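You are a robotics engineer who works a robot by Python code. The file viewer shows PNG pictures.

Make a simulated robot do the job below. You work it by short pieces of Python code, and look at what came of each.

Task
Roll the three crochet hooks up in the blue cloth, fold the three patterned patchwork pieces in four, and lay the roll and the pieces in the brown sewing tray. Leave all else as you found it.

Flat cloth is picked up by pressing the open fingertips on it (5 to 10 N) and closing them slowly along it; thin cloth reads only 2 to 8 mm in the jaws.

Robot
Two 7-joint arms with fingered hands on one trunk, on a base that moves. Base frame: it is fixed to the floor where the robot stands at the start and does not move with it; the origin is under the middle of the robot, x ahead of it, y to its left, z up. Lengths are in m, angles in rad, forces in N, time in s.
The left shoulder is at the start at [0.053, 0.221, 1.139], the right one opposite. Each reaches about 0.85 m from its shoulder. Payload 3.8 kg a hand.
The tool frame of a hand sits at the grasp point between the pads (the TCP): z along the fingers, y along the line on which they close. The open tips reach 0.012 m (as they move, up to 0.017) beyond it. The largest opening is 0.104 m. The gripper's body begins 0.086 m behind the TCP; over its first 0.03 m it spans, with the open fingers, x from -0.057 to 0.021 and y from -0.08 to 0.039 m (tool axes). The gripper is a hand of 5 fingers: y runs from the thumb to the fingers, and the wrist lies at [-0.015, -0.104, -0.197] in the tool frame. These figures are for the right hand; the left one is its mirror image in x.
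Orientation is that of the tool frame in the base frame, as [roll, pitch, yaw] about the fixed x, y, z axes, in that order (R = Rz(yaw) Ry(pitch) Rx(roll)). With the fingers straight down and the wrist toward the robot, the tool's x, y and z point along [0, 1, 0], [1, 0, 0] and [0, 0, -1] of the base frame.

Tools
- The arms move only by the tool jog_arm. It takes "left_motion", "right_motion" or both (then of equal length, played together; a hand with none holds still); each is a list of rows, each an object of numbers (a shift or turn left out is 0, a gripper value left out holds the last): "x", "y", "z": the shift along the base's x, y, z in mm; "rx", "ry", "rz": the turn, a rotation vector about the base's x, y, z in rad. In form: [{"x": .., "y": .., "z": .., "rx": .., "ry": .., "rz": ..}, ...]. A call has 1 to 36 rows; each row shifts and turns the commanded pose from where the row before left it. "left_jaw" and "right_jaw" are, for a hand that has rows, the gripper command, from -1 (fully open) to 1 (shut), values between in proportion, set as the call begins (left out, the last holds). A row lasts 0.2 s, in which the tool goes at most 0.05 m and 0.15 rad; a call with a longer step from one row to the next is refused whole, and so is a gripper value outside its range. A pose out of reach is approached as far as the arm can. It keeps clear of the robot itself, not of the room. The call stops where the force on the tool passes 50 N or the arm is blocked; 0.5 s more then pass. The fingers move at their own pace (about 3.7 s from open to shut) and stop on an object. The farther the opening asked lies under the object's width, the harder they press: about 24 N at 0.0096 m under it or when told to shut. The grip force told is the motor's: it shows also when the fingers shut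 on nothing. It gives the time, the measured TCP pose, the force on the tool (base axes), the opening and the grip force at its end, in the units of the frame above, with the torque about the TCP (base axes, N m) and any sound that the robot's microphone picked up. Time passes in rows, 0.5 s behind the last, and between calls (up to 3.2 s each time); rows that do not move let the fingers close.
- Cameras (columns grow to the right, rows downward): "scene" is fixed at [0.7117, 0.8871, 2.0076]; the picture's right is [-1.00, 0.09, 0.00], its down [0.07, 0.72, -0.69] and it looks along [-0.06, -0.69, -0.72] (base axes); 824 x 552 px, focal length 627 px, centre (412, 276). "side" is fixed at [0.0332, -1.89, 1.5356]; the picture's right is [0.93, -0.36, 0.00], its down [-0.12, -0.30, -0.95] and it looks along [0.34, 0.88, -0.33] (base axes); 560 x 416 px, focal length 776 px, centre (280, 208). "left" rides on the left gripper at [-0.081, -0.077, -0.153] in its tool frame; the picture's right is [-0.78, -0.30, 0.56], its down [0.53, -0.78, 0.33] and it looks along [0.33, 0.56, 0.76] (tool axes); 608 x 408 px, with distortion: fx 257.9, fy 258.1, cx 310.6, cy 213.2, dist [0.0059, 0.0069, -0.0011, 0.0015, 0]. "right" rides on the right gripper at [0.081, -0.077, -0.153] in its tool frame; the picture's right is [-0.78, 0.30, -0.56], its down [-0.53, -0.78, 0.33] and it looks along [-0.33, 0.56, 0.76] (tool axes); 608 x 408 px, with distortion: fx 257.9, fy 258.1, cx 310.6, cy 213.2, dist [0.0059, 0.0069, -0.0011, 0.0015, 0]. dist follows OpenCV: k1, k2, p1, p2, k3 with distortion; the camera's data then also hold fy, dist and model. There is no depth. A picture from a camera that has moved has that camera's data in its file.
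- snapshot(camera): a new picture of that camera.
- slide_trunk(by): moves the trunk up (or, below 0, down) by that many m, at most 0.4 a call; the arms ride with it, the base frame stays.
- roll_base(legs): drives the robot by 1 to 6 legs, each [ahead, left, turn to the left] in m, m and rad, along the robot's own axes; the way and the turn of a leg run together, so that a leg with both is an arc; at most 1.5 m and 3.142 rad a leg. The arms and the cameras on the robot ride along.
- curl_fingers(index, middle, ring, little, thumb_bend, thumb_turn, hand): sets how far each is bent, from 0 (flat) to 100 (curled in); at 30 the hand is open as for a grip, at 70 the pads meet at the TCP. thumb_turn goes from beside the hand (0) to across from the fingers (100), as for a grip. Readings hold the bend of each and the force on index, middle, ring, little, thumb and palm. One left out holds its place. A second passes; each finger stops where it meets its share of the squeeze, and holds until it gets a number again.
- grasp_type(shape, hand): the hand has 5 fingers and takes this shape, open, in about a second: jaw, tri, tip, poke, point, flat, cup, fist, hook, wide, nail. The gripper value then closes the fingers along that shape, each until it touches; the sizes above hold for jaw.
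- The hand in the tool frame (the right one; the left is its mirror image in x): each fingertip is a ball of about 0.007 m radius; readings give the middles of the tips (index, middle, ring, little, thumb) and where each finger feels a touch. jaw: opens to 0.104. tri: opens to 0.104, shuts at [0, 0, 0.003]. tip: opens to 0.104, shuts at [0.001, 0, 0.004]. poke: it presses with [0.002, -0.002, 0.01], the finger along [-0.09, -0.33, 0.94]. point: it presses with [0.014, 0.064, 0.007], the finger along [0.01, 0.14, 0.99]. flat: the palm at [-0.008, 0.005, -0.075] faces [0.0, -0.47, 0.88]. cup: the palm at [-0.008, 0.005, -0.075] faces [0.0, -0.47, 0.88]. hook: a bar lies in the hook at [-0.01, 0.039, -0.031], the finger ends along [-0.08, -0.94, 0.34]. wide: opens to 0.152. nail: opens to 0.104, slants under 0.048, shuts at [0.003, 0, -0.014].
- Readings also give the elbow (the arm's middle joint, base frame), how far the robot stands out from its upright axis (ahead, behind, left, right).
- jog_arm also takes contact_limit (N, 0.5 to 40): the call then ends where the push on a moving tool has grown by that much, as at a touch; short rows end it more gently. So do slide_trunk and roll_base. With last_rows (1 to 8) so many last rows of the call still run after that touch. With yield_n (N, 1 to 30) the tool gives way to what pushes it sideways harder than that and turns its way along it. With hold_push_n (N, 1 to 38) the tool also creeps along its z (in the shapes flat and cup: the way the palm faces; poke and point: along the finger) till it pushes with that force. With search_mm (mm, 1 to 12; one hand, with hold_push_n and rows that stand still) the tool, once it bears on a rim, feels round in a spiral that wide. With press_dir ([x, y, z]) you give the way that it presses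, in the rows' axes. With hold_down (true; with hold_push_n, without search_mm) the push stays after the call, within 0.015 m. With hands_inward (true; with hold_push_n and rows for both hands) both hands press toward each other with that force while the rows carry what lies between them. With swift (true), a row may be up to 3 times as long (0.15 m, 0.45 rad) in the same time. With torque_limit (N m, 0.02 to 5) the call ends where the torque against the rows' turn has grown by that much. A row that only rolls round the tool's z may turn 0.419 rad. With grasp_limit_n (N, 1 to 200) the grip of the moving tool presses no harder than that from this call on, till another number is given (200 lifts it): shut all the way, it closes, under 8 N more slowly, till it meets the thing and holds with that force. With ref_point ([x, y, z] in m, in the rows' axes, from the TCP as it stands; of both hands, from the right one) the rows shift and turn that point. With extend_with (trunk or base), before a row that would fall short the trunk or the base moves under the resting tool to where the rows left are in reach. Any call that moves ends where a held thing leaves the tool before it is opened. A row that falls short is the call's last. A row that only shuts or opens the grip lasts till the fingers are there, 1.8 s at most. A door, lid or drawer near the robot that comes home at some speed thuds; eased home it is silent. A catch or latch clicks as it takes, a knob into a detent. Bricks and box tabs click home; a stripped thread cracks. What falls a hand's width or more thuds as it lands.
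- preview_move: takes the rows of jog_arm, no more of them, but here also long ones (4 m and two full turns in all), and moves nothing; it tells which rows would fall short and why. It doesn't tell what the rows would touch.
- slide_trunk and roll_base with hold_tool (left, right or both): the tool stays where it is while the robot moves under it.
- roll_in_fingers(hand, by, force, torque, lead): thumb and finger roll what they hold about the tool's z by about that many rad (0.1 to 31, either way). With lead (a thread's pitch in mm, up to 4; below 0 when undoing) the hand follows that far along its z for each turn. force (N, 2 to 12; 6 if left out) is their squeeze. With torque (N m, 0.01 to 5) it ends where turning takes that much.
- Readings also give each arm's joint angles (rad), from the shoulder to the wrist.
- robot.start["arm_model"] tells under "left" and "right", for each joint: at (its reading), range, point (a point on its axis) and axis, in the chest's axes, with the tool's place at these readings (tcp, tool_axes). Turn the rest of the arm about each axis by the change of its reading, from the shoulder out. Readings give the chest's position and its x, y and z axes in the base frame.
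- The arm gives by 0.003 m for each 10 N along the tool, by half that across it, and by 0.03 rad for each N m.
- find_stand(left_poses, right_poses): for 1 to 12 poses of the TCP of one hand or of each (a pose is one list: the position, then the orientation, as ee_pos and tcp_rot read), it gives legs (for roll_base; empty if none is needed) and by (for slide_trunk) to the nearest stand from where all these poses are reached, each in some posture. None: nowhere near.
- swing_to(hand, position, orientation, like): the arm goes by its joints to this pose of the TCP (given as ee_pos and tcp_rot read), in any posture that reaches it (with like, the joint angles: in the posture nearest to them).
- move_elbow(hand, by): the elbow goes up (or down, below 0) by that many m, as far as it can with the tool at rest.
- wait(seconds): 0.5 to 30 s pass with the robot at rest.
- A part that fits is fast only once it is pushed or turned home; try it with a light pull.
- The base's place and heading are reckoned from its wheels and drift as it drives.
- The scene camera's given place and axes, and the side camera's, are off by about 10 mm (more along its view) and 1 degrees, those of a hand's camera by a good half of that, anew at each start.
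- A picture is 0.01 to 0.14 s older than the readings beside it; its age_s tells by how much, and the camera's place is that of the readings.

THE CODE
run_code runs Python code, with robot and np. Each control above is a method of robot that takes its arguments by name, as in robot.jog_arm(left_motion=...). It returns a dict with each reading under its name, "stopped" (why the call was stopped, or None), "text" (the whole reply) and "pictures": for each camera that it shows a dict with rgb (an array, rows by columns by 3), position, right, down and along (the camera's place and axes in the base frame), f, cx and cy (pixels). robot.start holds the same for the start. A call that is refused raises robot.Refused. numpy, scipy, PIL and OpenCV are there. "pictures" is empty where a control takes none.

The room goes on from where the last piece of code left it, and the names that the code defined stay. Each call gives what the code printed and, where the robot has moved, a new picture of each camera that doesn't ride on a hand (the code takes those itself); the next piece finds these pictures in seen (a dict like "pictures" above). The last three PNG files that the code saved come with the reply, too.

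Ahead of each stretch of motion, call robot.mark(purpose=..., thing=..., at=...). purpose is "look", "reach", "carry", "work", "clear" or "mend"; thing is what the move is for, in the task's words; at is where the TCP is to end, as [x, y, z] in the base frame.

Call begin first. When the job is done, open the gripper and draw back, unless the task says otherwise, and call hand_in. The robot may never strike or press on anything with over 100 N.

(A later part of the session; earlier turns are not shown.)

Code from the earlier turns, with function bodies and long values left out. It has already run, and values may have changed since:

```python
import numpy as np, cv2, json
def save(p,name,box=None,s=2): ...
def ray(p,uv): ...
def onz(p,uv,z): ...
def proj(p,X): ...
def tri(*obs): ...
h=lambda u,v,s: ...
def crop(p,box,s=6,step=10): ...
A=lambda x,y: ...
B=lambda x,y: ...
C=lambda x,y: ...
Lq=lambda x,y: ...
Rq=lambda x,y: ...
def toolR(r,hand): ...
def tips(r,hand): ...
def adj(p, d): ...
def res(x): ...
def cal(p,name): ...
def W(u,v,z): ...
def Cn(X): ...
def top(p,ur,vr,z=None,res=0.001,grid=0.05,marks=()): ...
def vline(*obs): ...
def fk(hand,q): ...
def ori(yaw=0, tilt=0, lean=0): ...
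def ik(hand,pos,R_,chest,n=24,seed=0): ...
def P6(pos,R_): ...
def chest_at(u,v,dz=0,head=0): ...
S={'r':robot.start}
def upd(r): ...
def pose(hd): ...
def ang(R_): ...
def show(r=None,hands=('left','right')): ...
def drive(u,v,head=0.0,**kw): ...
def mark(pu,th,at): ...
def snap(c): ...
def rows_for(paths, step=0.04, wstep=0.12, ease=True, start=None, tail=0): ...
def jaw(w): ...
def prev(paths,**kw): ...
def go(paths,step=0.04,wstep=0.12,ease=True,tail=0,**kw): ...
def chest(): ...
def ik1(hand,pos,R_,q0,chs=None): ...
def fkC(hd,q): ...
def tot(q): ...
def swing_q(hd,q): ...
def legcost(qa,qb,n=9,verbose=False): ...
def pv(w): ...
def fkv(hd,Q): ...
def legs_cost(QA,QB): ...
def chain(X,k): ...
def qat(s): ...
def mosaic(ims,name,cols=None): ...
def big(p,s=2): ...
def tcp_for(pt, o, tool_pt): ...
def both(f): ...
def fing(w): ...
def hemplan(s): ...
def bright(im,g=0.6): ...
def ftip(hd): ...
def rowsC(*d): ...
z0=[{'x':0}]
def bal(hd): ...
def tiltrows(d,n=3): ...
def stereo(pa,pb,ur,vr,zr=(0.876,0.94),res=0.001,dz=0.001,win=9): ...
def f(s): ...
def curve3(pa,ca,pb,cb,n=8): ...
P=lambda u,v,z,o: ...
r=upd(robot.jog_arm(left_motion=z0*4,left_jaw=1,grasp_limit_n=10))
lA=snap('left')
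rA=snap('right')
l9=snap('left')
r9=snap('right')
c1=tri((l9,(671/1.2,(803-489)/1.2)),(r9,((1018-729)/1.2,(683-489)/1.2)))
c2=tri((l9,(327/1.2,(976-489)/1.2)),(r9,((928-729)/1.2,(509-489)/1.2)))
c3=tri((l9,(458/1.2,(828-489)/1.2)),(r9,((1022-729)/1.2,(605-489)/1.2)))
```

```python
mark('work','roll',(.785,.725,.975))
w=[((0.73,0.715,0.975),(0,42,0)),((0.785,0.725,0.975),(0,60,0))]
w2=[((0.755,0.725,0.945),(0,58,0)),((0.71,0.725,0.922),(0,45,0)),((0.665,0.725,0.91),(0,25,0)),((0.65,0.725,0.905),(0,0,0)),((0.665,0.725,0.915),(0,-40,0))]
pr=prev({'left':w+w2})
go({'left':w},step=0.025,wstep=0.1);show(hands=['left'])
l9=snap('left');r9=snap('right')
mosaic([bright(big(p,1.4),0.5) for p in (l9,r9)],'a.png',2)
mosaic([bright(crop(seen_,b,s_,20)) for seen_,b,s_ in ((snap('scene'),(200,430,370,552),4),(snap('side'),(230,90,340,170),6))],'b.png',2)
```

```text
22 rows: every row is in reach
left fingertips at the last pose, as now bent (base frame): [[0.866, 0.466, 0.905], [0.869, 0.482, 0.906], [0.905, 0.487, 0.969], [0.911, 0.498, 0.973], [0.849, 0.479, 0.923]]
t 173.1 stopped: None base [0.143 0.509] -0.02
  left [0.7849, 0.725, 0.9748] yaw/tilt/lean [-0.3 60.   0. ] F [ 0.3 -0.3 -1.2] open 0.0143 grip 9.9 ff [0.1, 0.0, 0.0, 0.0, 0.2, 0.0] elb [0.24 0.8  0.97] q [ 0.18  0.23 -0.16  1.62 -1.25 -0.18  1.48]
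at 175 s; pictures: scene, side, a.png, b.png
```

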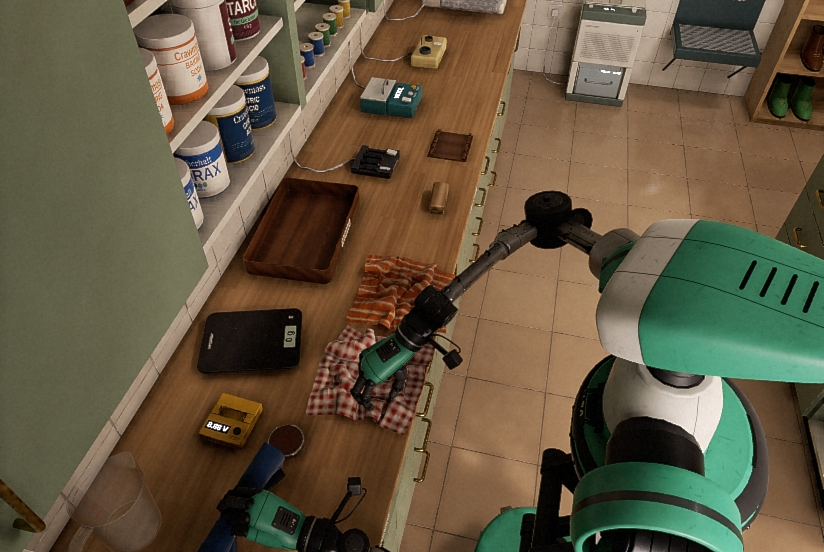

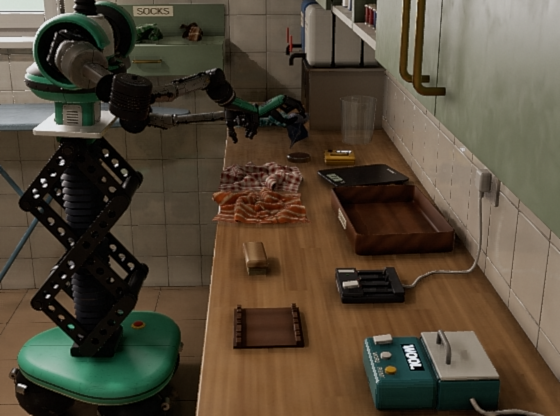

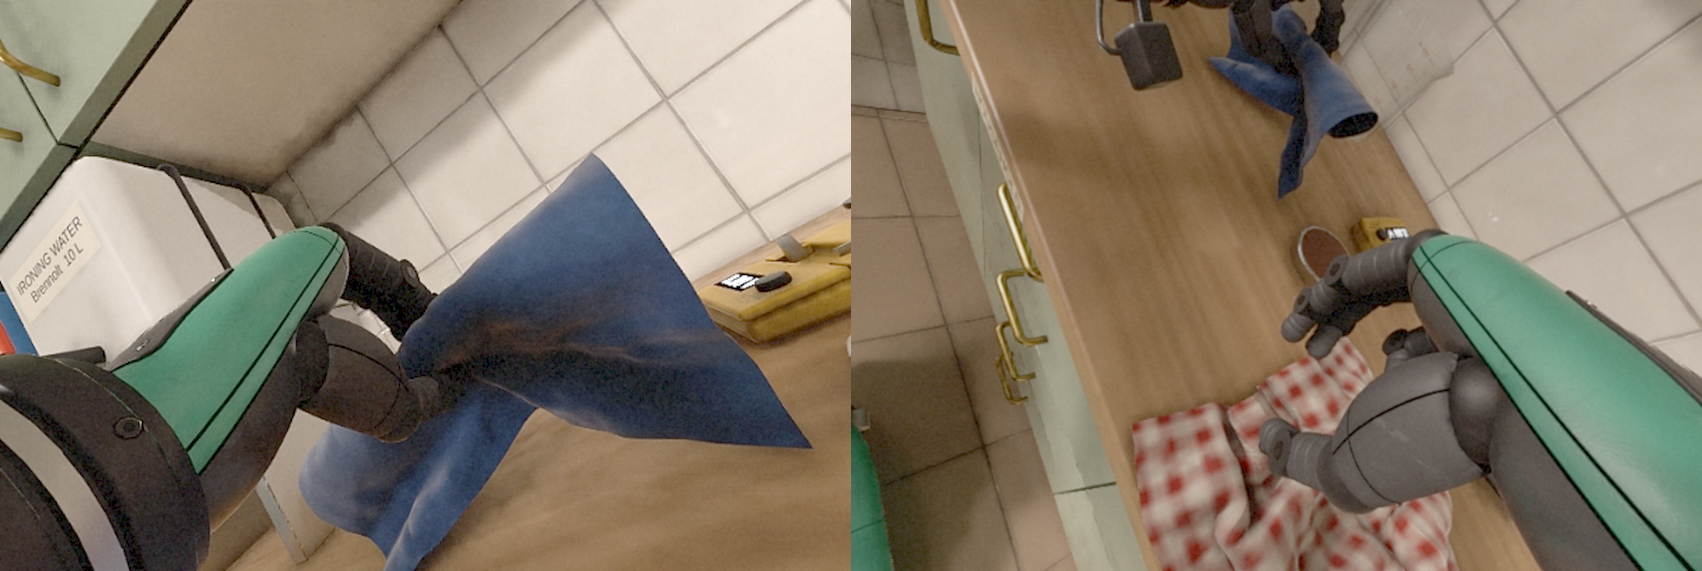

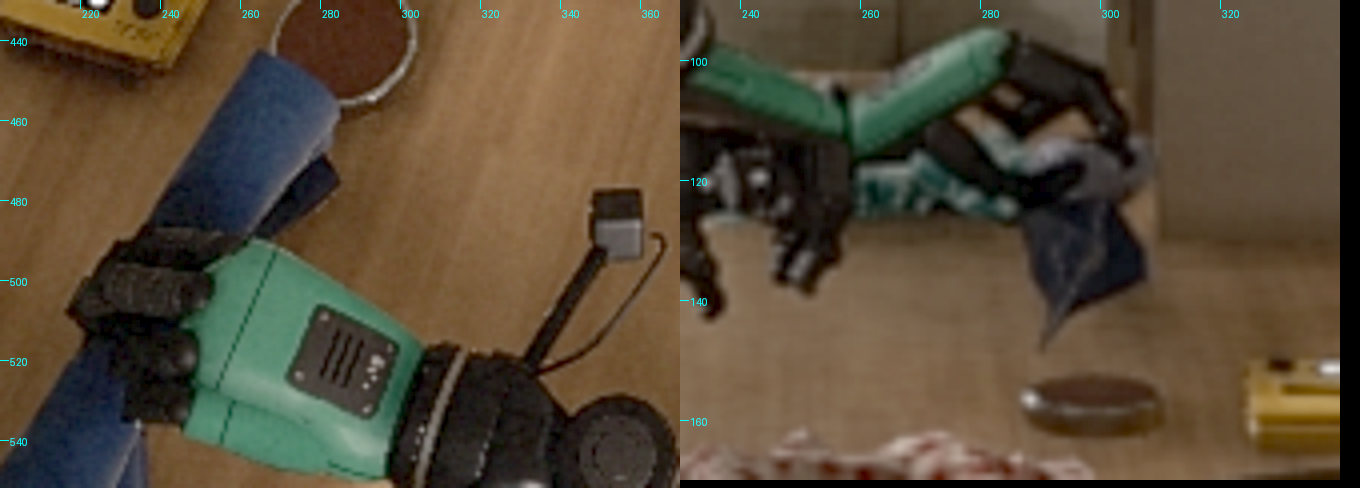

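```python
mark('work','roll',(.645,.725,.908))
w2=[((0.768,0.725,0.958),(0,60,0)),((0.725,0.725,0.936),(0,57,0)),((0.68,0.725,0.919),(0,47,0)),((0.645,0.725,0.909),(0,32,0))]
go({'left':w2},step=0.025,wstep=0.1);show(hands=['left'])
l9=snap('left');r9=snap('right')
mosaic([bright(big(p,1.4),0.5) for p in (l9,r9)],'a.png',2)
mosaic([bright(crop(seen_,b,s_,20)) for seen_,b,s_ in ((snap('scene'),(240,430,410,552),4),(snap('side'),(210,100,320,180),6))],'b.png',2)
```

```text
t 177.1 stopped: None base [0.143 0.509] -0.02
  left [0.6448, 0.7248, 0.9102] yaw/tilt/lean [ 0.2 32.   0.2] F [ 0.1 -0.4 -0.4] open 0.0143 grip 9.7 ff [0.1, 0.1, 0.0, 0.0, 0.3, 0.1] elb [0.18 0.92 1.02] q [-0.05  0.74 -0.39  2.11 -0.31 -0.78  1.03]
at 177 s; pictures: scene, side, a.png, b.png
```

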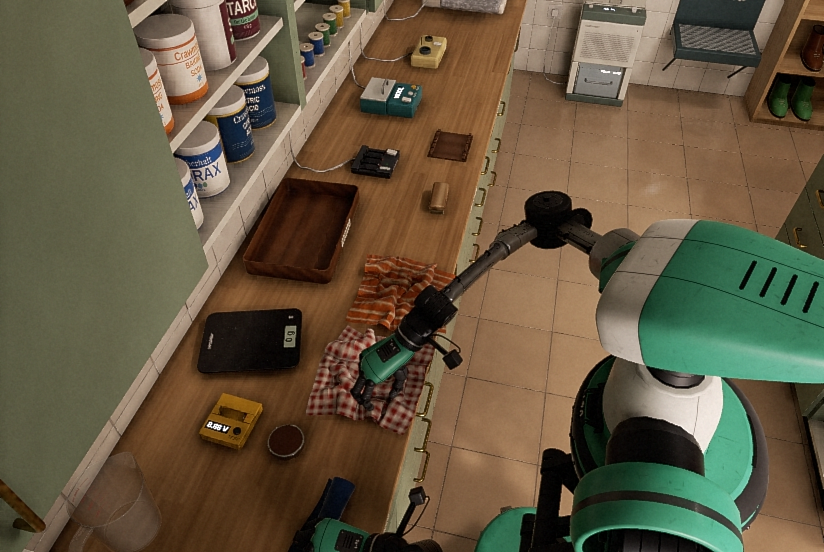

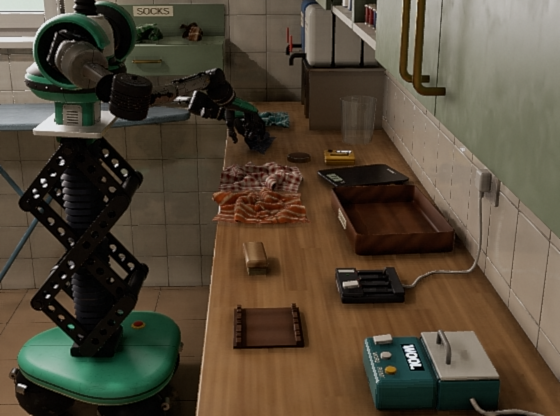

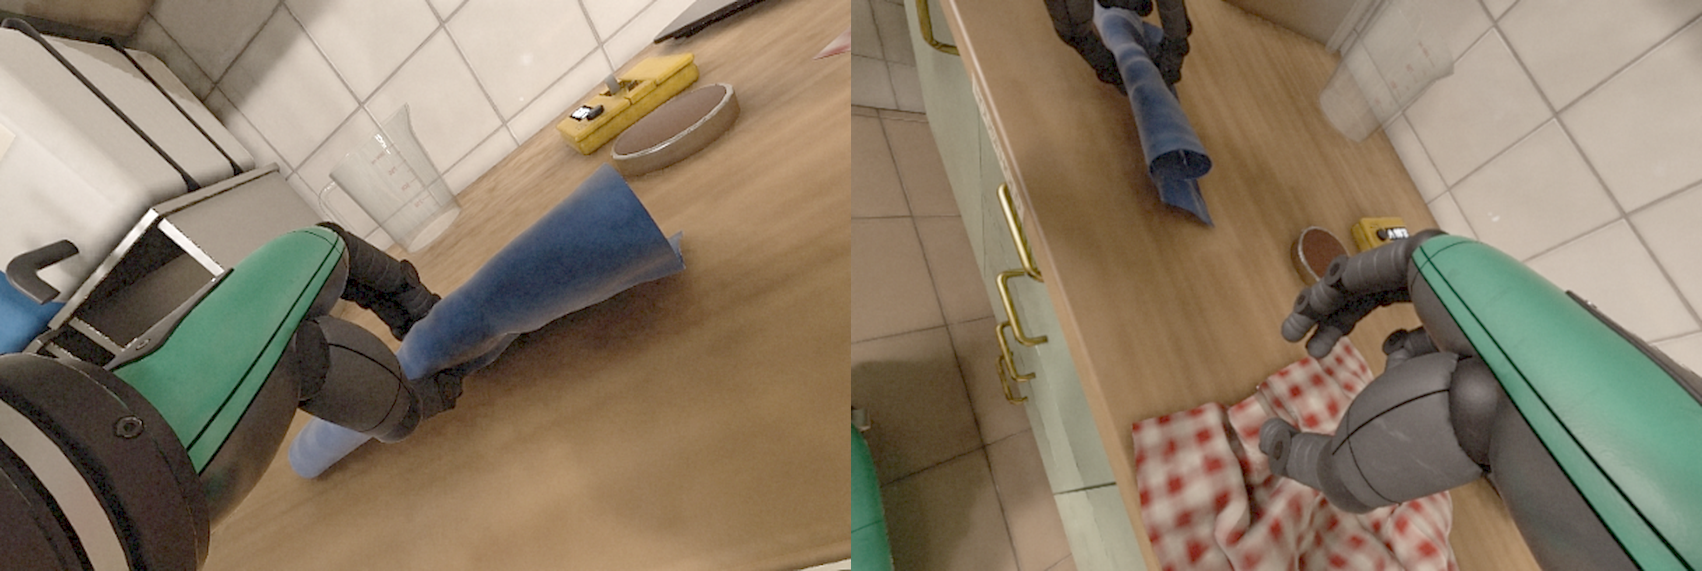

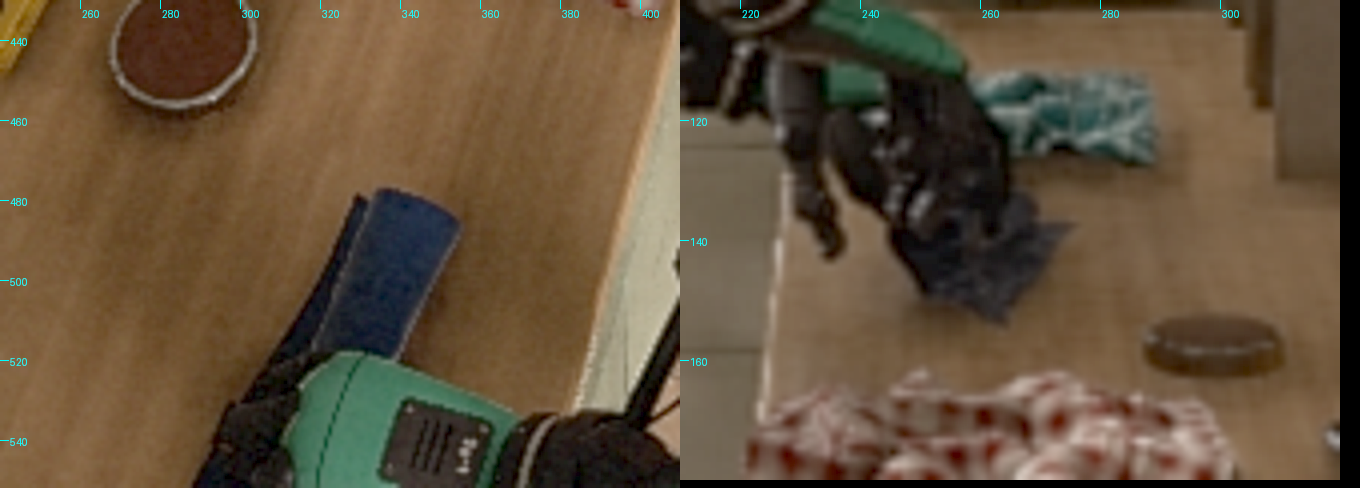

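```python
mark('work','roll',(.645,.725,.909))
go({'left':[((0.64,0.725,0.905),(0,10,0)),((0.641,0.725,0.905),(0,-10,0)),((0.646,0.725,0.909),(0,-30,0))]},step=0.02,wstep=0.11);show(hands=['left'])
l9=snap('left');r9=snap('right')
mosaic([bright(big(p,1.4),0.5) for p in (l9,r9)],'a.png',2)
mosaic([bright(crop(r9,(140,0,320,170),4,20),0.45),bright(crop(snap('side'),(210,100,320,180),6,20))],'b.png',2)
```

```text
t 180.1 stopped: None base [0.143 0.509] -0.02
  left [0.6462, 0.7255, 0.9081] yaw/tilt/lean [ -0.1 -30.1  -0.1] F [ 0.9 -0.7 -1.4] open 0.0143 grip 9.3 ff [0.1, 0.1, 0.0, 0.0, 0.1, 0.0] elb [0.36 0.87 1.07] q [ 0.76  0.55 -0.59  1.48  0.74 -1.73  0.46]
at 183 s; pictures: scene, side, a.png, b.png
```

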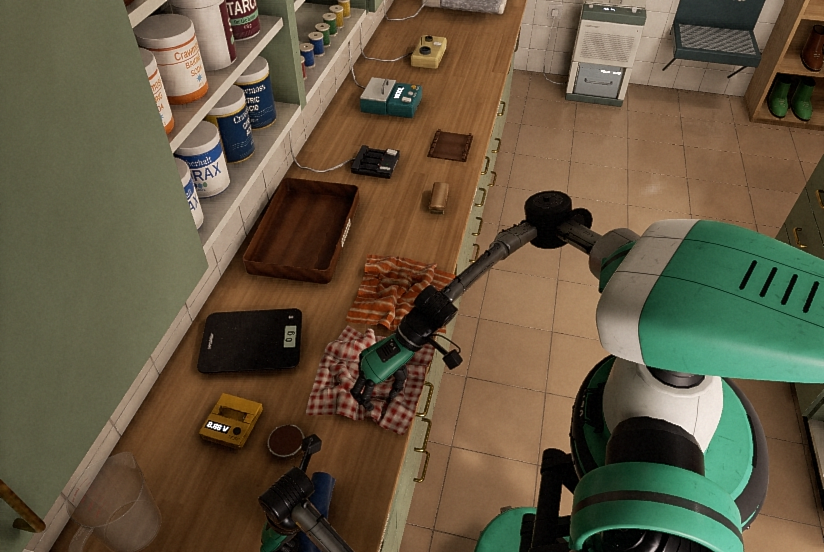

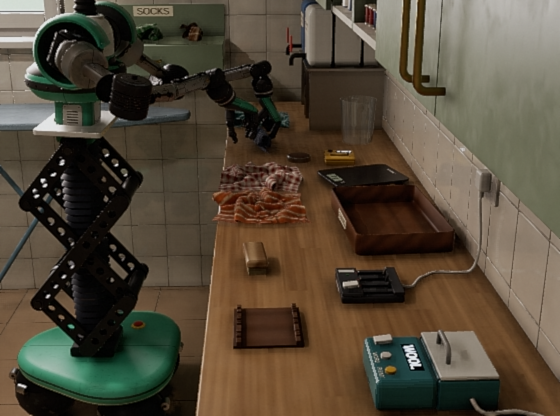

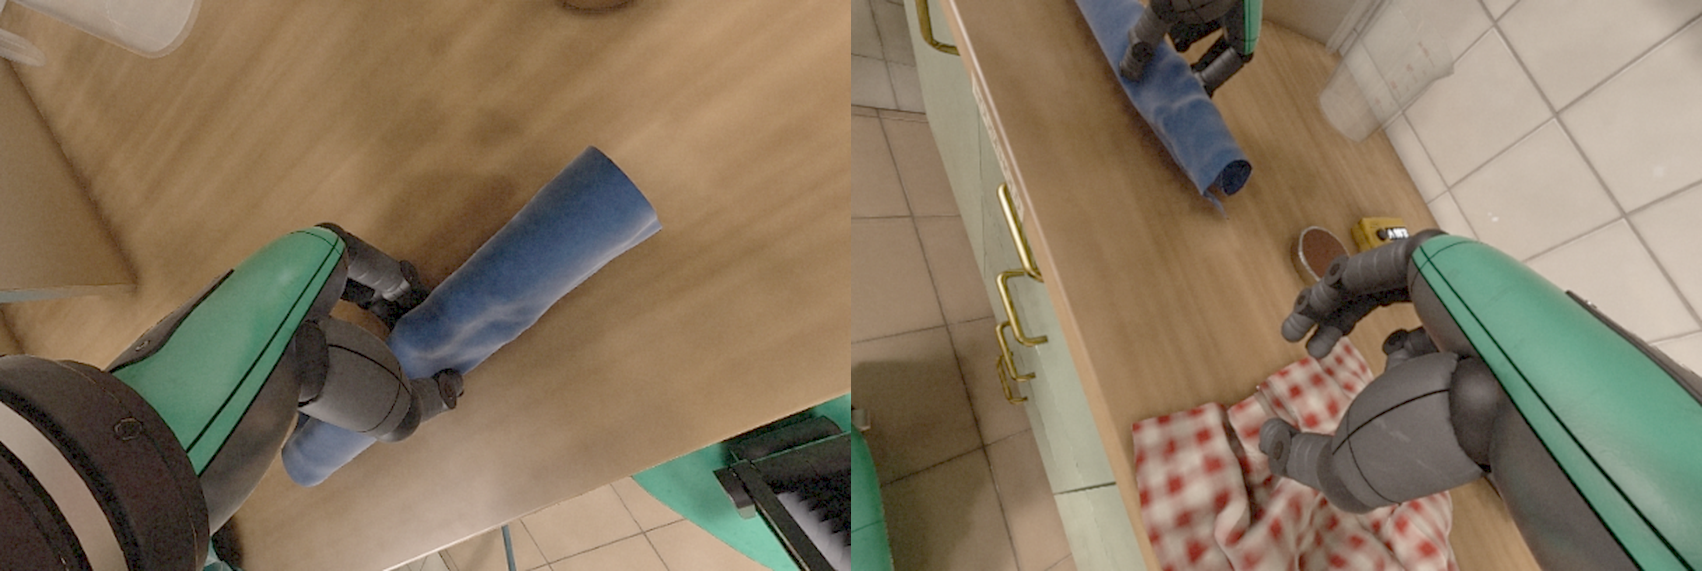

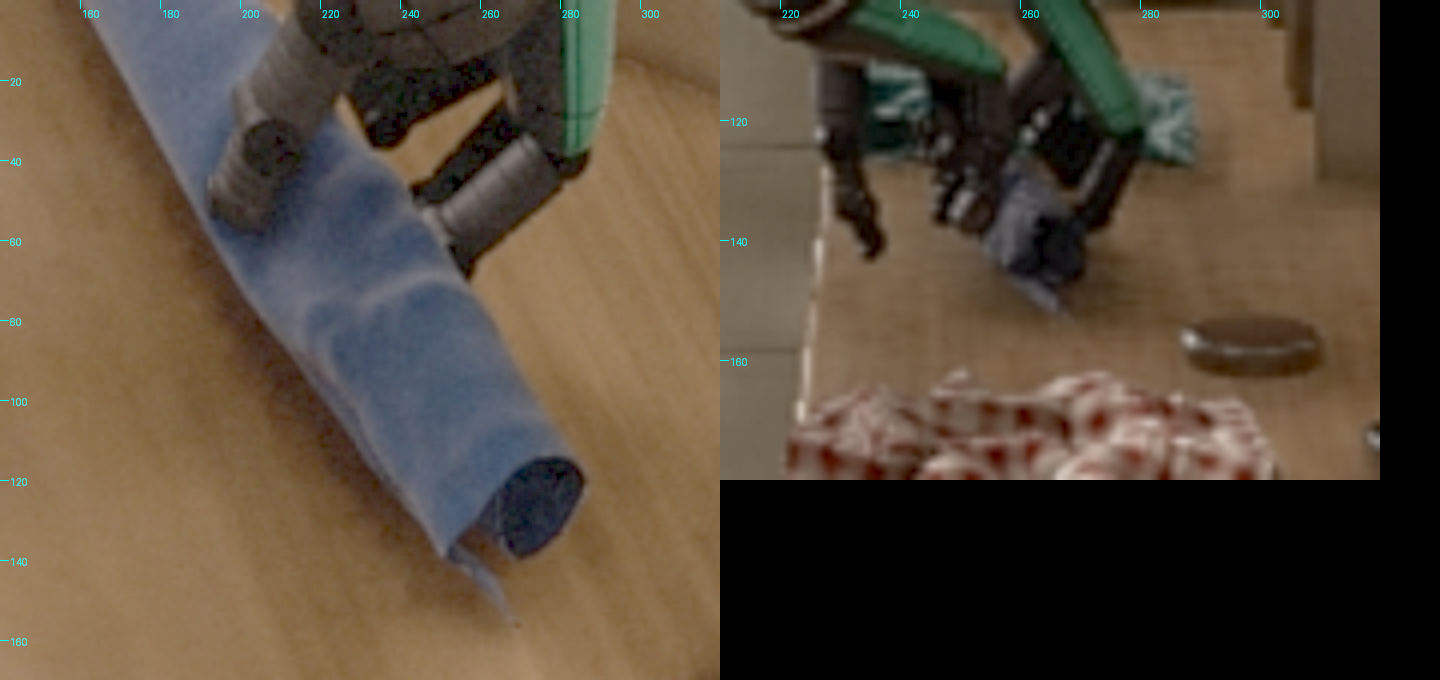

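```python
mark('work','roll',(.64,.628,.908))
go({'left':[((0.64,0.628,0.907),(0,-30,0))],'right':[((0.58,0.35,0.985),(35,12,0))]},step=0.02);show()
lA=snap('left');rA=snap('right')
mark('clear','roll',(.685,.628,.915))
w=[((0.654,0.628,0.909),(0,-27,0)),((0.668,0.628,0.911),(0,-21,0)),((0.683,0.628,0.913),(0,-15,0))]
go({'left':w},step=0.006,wstep=0.05,ease=False,left_jaw=jaw(.062));show(hands=['left']);print(Cn(tips(S['r'],'left')))
l9=snap('left');r9=snap('right')
mosaic([bright(big(p,1.2),0.5) for p in (lA,rA,l9,r9)],'a.png',2)
mosaic([bright(crop(r9,(140,0,320,170),4,20),0.45),bright(crop(snap('side'),(210,100,320,180),6,20))],'b.png',2)
```

```text
t 185.2 stopped: None base [0.143 0.509] -0.02
  left [0.64, 0.6277, 0.9081] yaw/tilt/lean [  0.  -30.   -0.1] F [ 1.  -0.9 -1.2] open 0.0143 grip 10.0 ff [0.0, 0.1, 0.0, 0.0, 0.1, 0.0] elb [0.38 0.82 1.06] q [ 0.8   0.37 -0.69  1.48  0.65 -1.77  0.62]
  right [0.579, 0.3505, 0.9852] yaw/tilt/lean [35.2 12.   0. ] F [ 0.  -0.1 -0.5] open 0.0373 grip 0.1 ff [0.0, 0.0, 0.0, 0.1, 0.0, 0.1] elb [0.25 0.02 1.2 ] q [ 1.1   1.31 -1.32  2.24  0.94 -0.66  0.5 ]
t 188.6 stopped: None base [0.143 0.509] -0.02
  left [0.683, 0.6286, 0.9119] yaw/tilt/lean [ -0.1 -15.1   0.2] F [ 0.5 -0.7 -0.5] open 0.0629 grip 0.1 ff [0.0, 0.0, 0.0, 0.0, 0.1, 0.1] elb [0.37 0.83 1.06] q [ 0.78  0.42 -0.72  1.54  0.53 -1.56  0.65]
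[[0.719 0.62  0.898]
 [0.719 0.637 0.898]
 [0.691 0.654 0.968]
 [0.692 0.665 0.974]
 [0.643 0.629 0.919]]
at 189 s; pictures: scene, side, a.png, b.png
```

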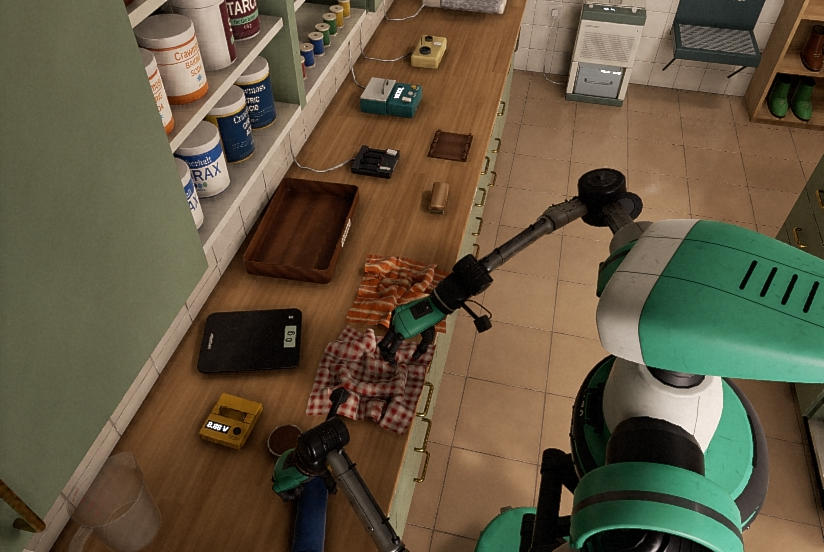

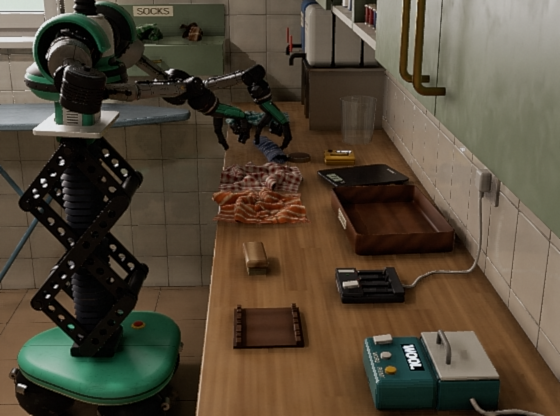

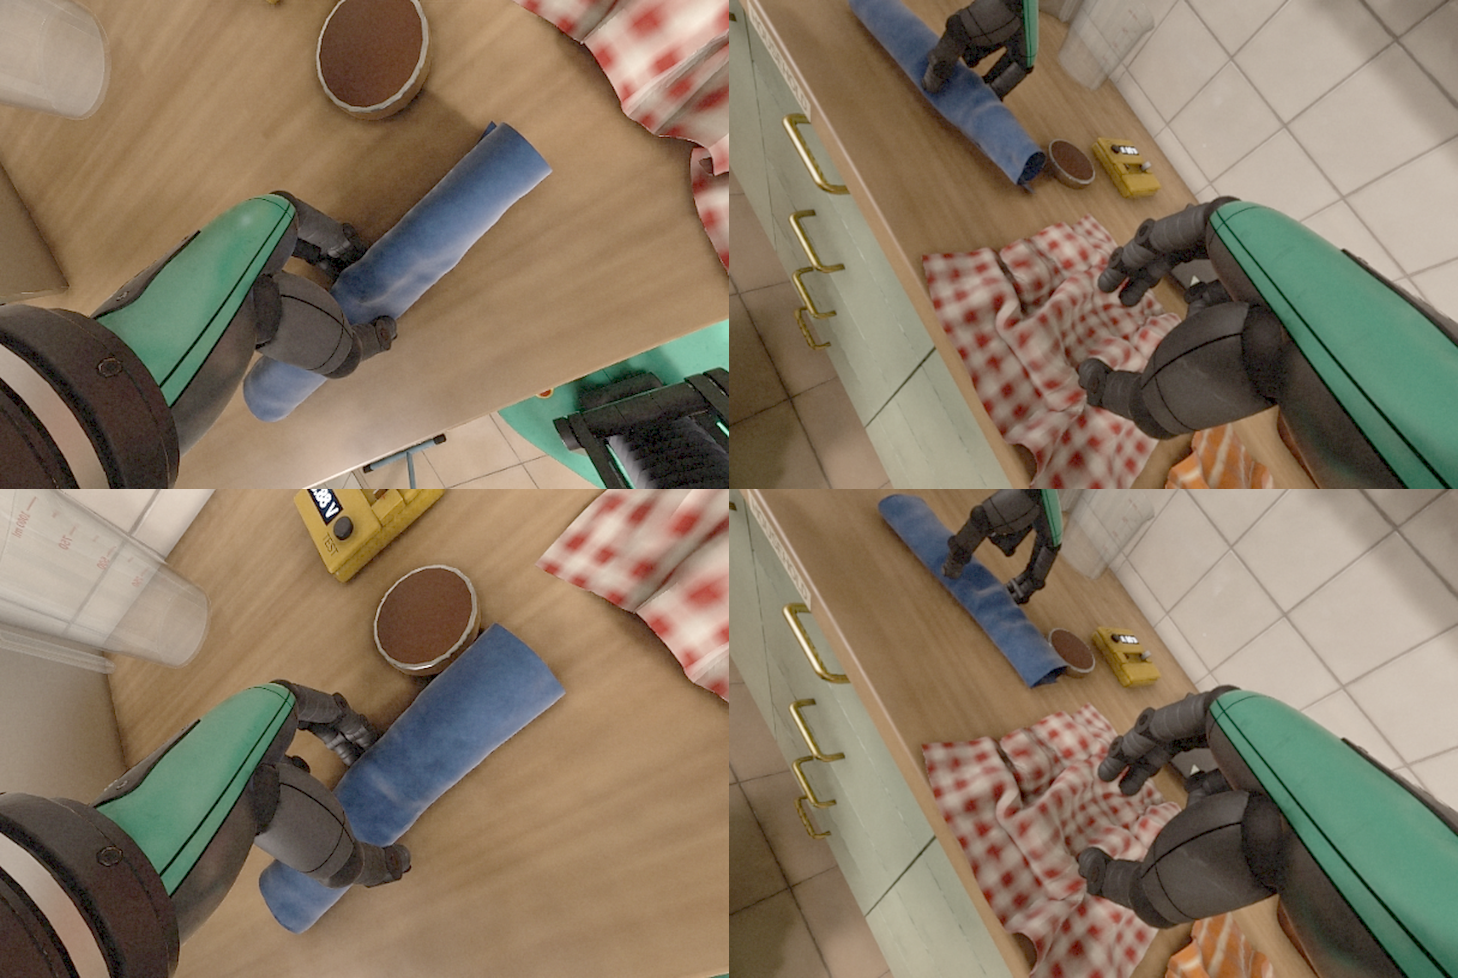

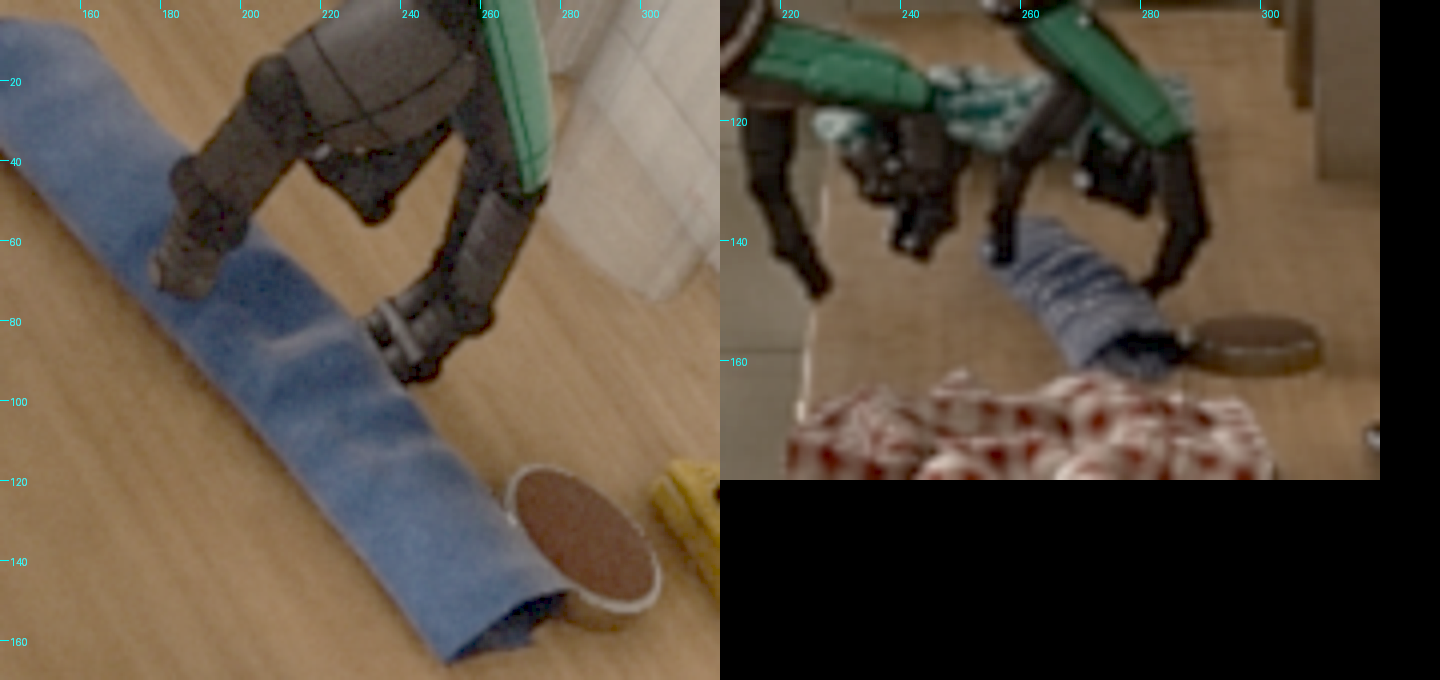

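```python
mark('clear','roll',(.635,.615,.985))
pl={'left':[((0.692,0.629,0.925),(0,-10,0)),((0.685,0.625,0.97),(-3,3,0)),((0.635,0.615,0.985),(-8,22,0))],
    'right':[((0.585,0.355,0.985),(32,13,0)),((0.61,0.375,0.985),(20,17,0)),((0.635,0.403,0.985),(8,22,0))]}
go(pl,step=0.03,right_jaw=jaw(.062));show()
lA=snap('left');rA=snap('right')
mark('reach','red checked patchwork piece',(.572,.24,.985))
drive(0.08,0.345,0.0);show()
l9=snap('left');r9=snap('right');s9=snap('scene')
mosaic([bright(big(p,1.2),0.7) for p in (lA,rA,l9,r9)],'a.png',2)
mosaic([bright(top(p,(0.5,0.86),(0.12,0.56),z=0.884,res=0.0008,grid=0.02),0.7) for p in (l9,r9,s9)],'b.png')
```

```text
t 190.7 stopped: None base [0.143 0.509] -0.02
  left [0.6349, 0.6146, 0.9849] yaw/tilt/lean [-8.1 22.4  0. ] F [ 0.  -0.7 -0.2] open 0.0626 grip 0.1 ff [0.1, 0.0, 0.0, 0.0, 0.0, 0.0] elb [0.28 0.91 1.04] q [ 0.43  0.72 -0.71  2.22  0.06 -1.21  0.88]
  right [0.6355, 0.4031, 0.9848] yaw/tilt/lean [ 7.7 22.1 -0. ] F [-0.4  0.3 -0.6] open 0.061 grip 0.0 ff [0.0, 0.2, 0.0, 0.0, 0.1, 0.1] elb [0.32 0.07 1.13] q [ 0.98  0.93 -1.28  2.2   0.17 -1.14  1.26]
t 192.9 stopped: None base [0.076 0.349] 0.0
  left [0.57, 0.4602, 0.9852] yaw/tilt/lean [-6.9 22.2  0.1] F [ 0.  -0.7 -0.3] open 0.0626 grip 0.0 ff [0.1, 0.1, 0.0, 0.0, 0.0, 0.0] elb [0.21 0.75 1.04] q [ 0.43  0.72 -0.71  2.22  0.07 -1.21  0.88]
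  right [0.574, 0.2481, 0.9847] yaw/tilt/lean [ 8.9 22.1  0. ] F [-0.2  0.6 -0.7] open 0.061 grip 0.0 ff [0.1, 0.0, 0.0, 0.0, 0.0, 0.0] elb [ 0.27 -0.09  1.13] q [ 0.98  0.93 -1.28  2.2   0.17 -1.14  1.26]
at 193 s; pictures: scene, side, a.png, b.png
```

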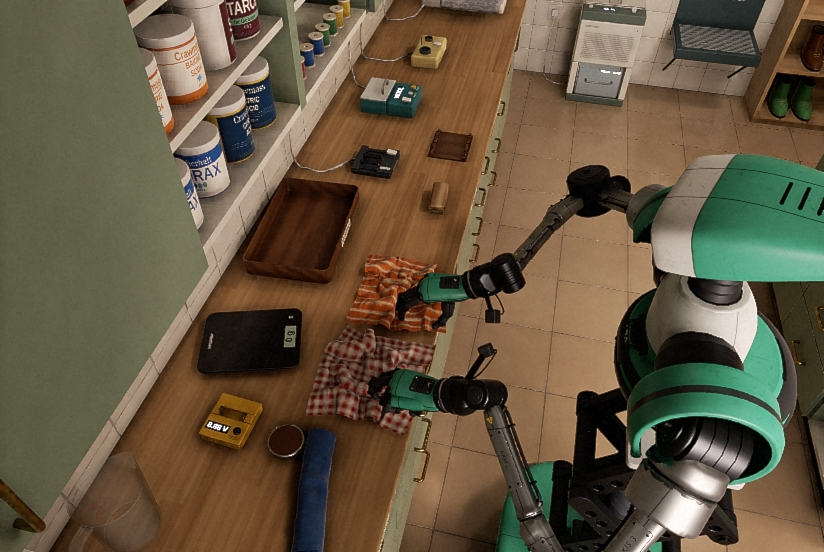

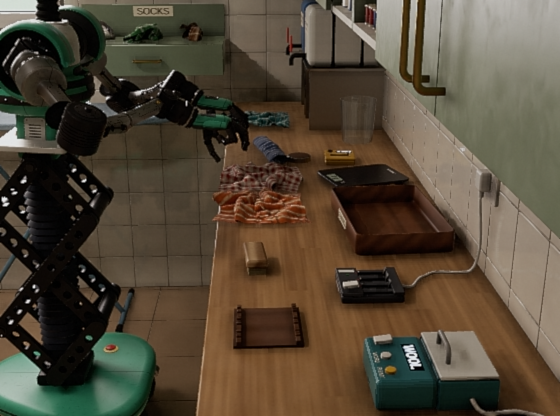

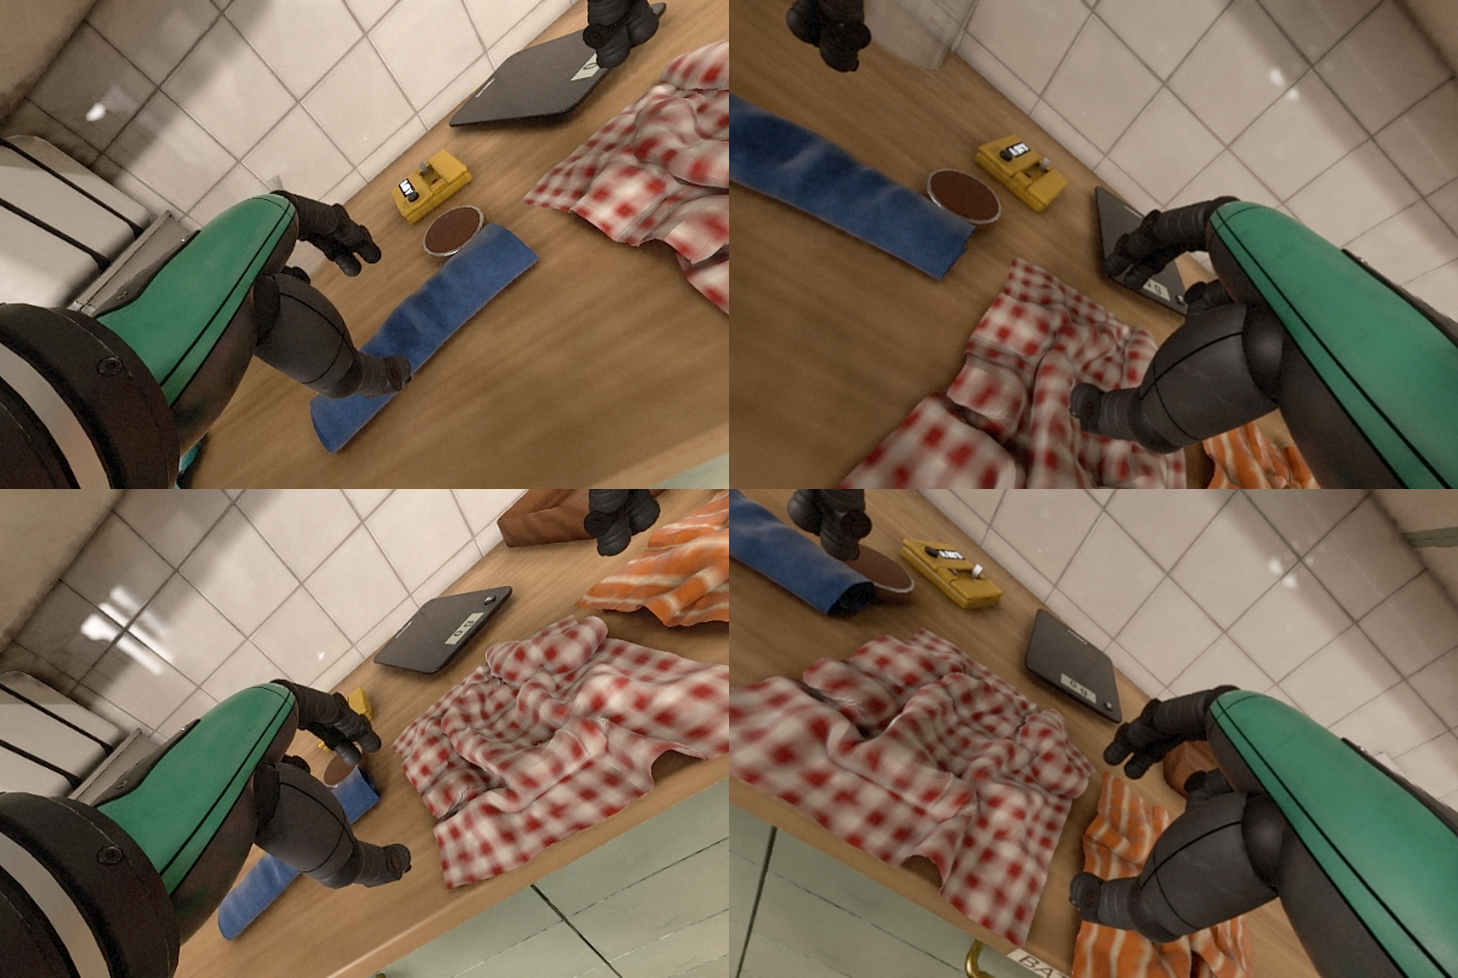

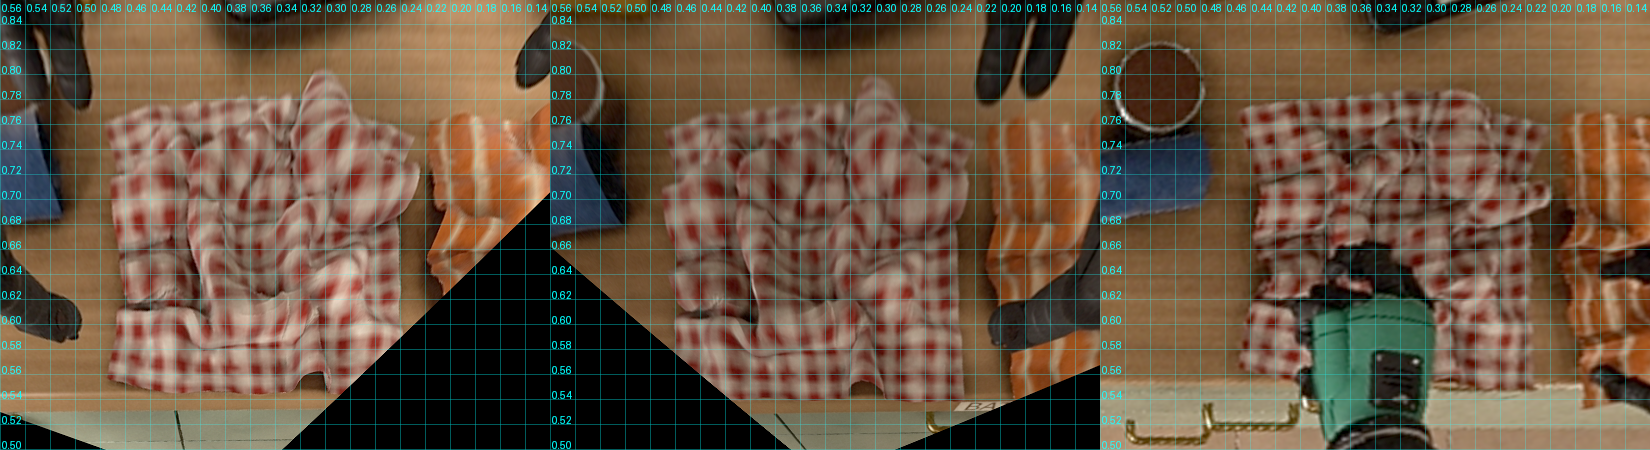

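```python
ZF={'left':0.8915,'right':0.8865}
def edge_pinch(pts,uedge,yaws,thing,tilt=48,w=0.062,above=0.02):
    # pts: hand -> (u,v) where the two fingertips land
    O={hd:(yaws[hd],tilt,0) for hd in pts};P=lambda hd,u,v,z,o=None:(tcp_for((u,v,z),o or O[hd],fing(w)),o or O[hd])
    hd0=list(pts)[-1];mark('reach',thing,tcp_for((uedge,pts[hd0][1],ZF[hd0]+.005),O[hd0],fing(0)))
    go({hd:[P(hd,p[0]-0.004,p[1],0.94,(yaws[hd],tilt-8,0)),P(hd,p[0],p[1],ZF[hd]+above)] for hd,p in pts.items()},step=0.03,**{hd+'_jaw':jaw(w) for hd in pts})
    return O
def edge_close(pts,uedge,O,w=0.062,push=3):
    P=lambda hd,u,v,z:(tcp_for((u,v,z),O[hd],fing(w)),O[hd])
    go({hd:[P(hd,p[0],p[1],ZF[hd]+0.001)] for hd,p in pts.items()},step=0.01)
    n=int(np.ceil(max(ftip(hd)[0]-uedge-0.002 for hd in pts)/0.006))
    mm={hd+'_motion':z0*2+rowsC(*[((uedge+0.002-ftip(hd)[0])*1000/n,0,0)]*n) for hd in pts}
    upd(robot.jog_arm(**mm,hold_push_n=push,press_dir=[0,0,-1]));print('dragged',[ftip(hd) for hd in pts])
    upd(robot.jog_arm(**{hd+'_motion':rowsC((0,0,4)) for hd in pts}))
    mm={}
    for hd in pts:
        y=Cn(pose(hd)[1][:,1]);d=[y*(w/2*1000+1)/11 for i in range(11)];d[1]=d[1]+[-1,0,2];mm[hd+'_motion']=rowsC(*d,(0,0,0));mm[hd+'_jaw']=1
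    upd(robot.jog_arm(**mm,grasp_limit_n=15));show(hands=list(pts))
    for hd in pts: print(hd,np.array(S['r'][hd+'_fingertips'])[[0,1,4]].tolist())
pts={'left':(0.572,0.447),'right':(0.558,0.254)}
O=edge_pinch(pts,0.542,{'left':-8,'right':8},'red checked patchwork piece');show()
l9=snap('left');r9=snap('right')
mosaic([bright(big(p,1.4),0.7) for p in (l9,r9)],'a.png',2)
```

```text
t 194.6 stopped: None base [0.076 0.349] 0.0
  left [0.5439, 0.4512, 0.8858] yaw/tilt/lean [-8.2 48.1 -0.2] F [ 0.1 -0.6 -0.1] open 0.0626 grip 0.2 ff [0.0, 0.0, 0.1, 0.1, 0.1, 0.1] elb [0.1  0.73 1.  ] q [-0.04  0.63 -0.72  1.99 -1.16 -0.68  1.62]
  right [0.5305, 0.2517, 0.8812] yaw/tilt/lean [ 8.  48.  -0.1] F [-0.7  0.3 -0.7] open 0.0613 grip 0.0 ff [0.0, 0.0, 0.0, 0.0, 0.0, 0.1] elb [ 0.21 -0.08  1.07] q [ 0.57  0.87 -1.48  2.   -1.   -1.12  1.89]
at 195 s; pictures: scene, side, a.png
```

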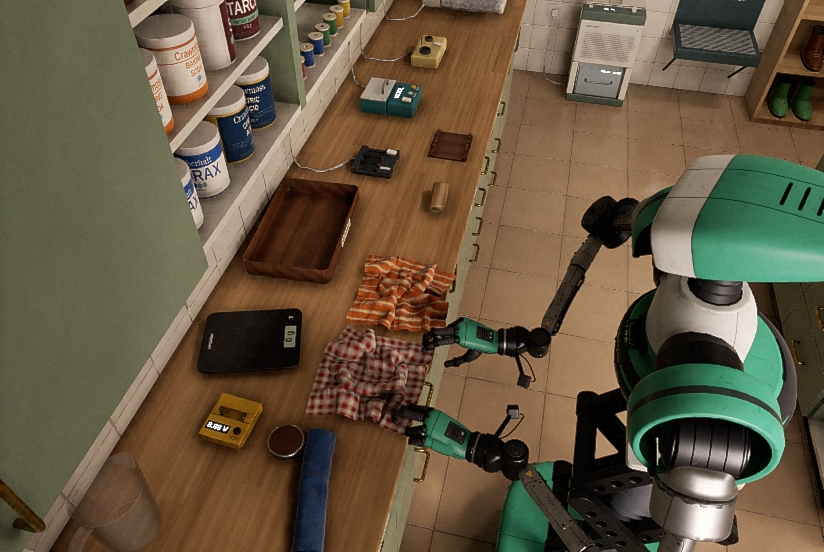

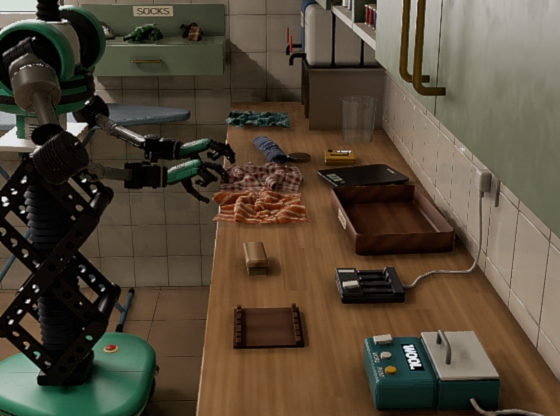

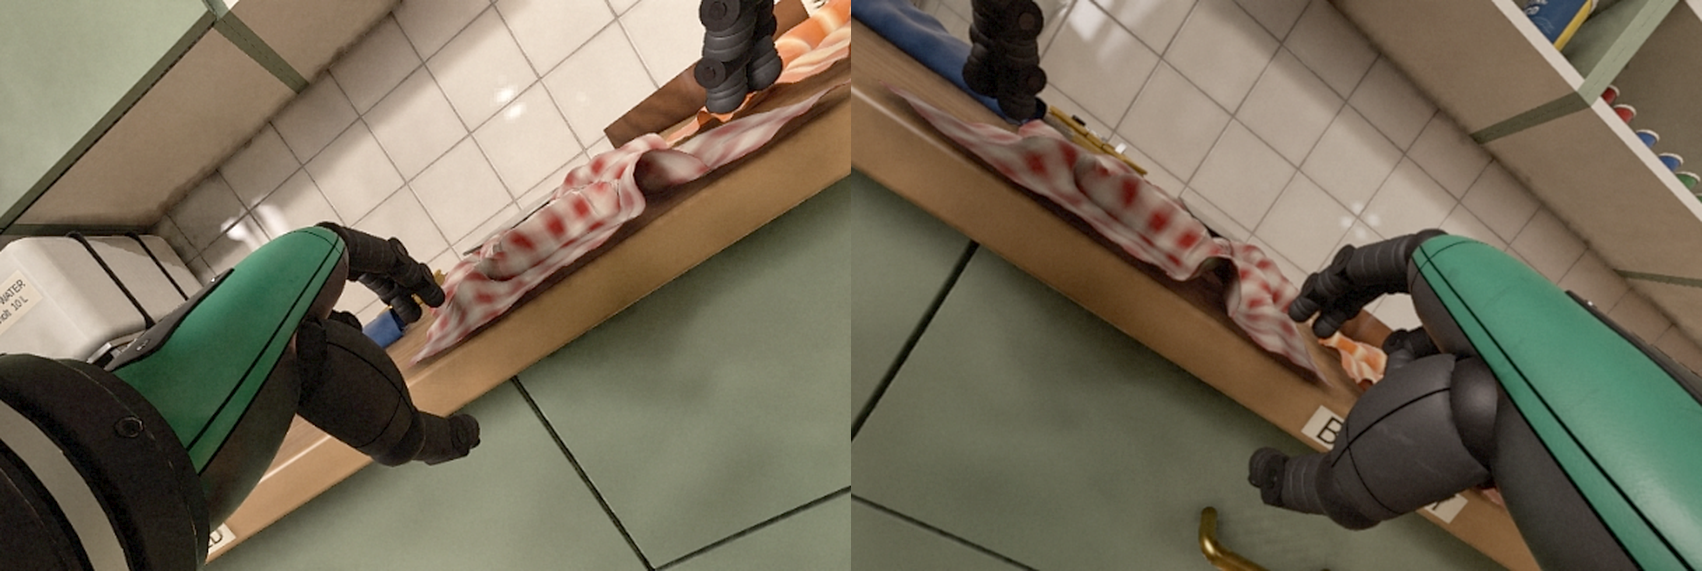

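```python
import inspect
show()
pl=snap('left');pr=snap('right');ps=snap('scene')
mosaic([big(pl,1.3),big(pr,1.3)],'a.png',2)
top(ps,(0.5,1.1),(-0.3,0.8),res=0.001).save('b.png')
```

```text
t 194.6 stopped: None base [0.076 0.349] 0.0
  left [0.5439, 0.4512, 0.8858] yaw/tilt/lean [-8.2 48.1 -0.2] F [ 0.1 -0.6 -0.1] open 0.0626 grip 0.2 ff [0.0, 0.0, 0.1, 0.1, 0.1, 0.1] elb [0.1  0.73 1.  ] q [-0.04  0.63 -0.72  1.99 -1.16 -0.68  1.62]
  right [0.5305, 0.2517, 0.8812] yaw/tilt/lean [ 8.  48.  -0.1] F [-0.7  0.3 -0.7] open 0.0613 grip 0.0 ff [0.0, 0.0, 0.0, 0.0, 0.0, 0.1] elb [ 0.21 -0.08  1.07] q [ 0.57  0.87 -1.48  2.   -1.   -1.12  1.89]
at 195 s; pictures: a.png, b.png
```

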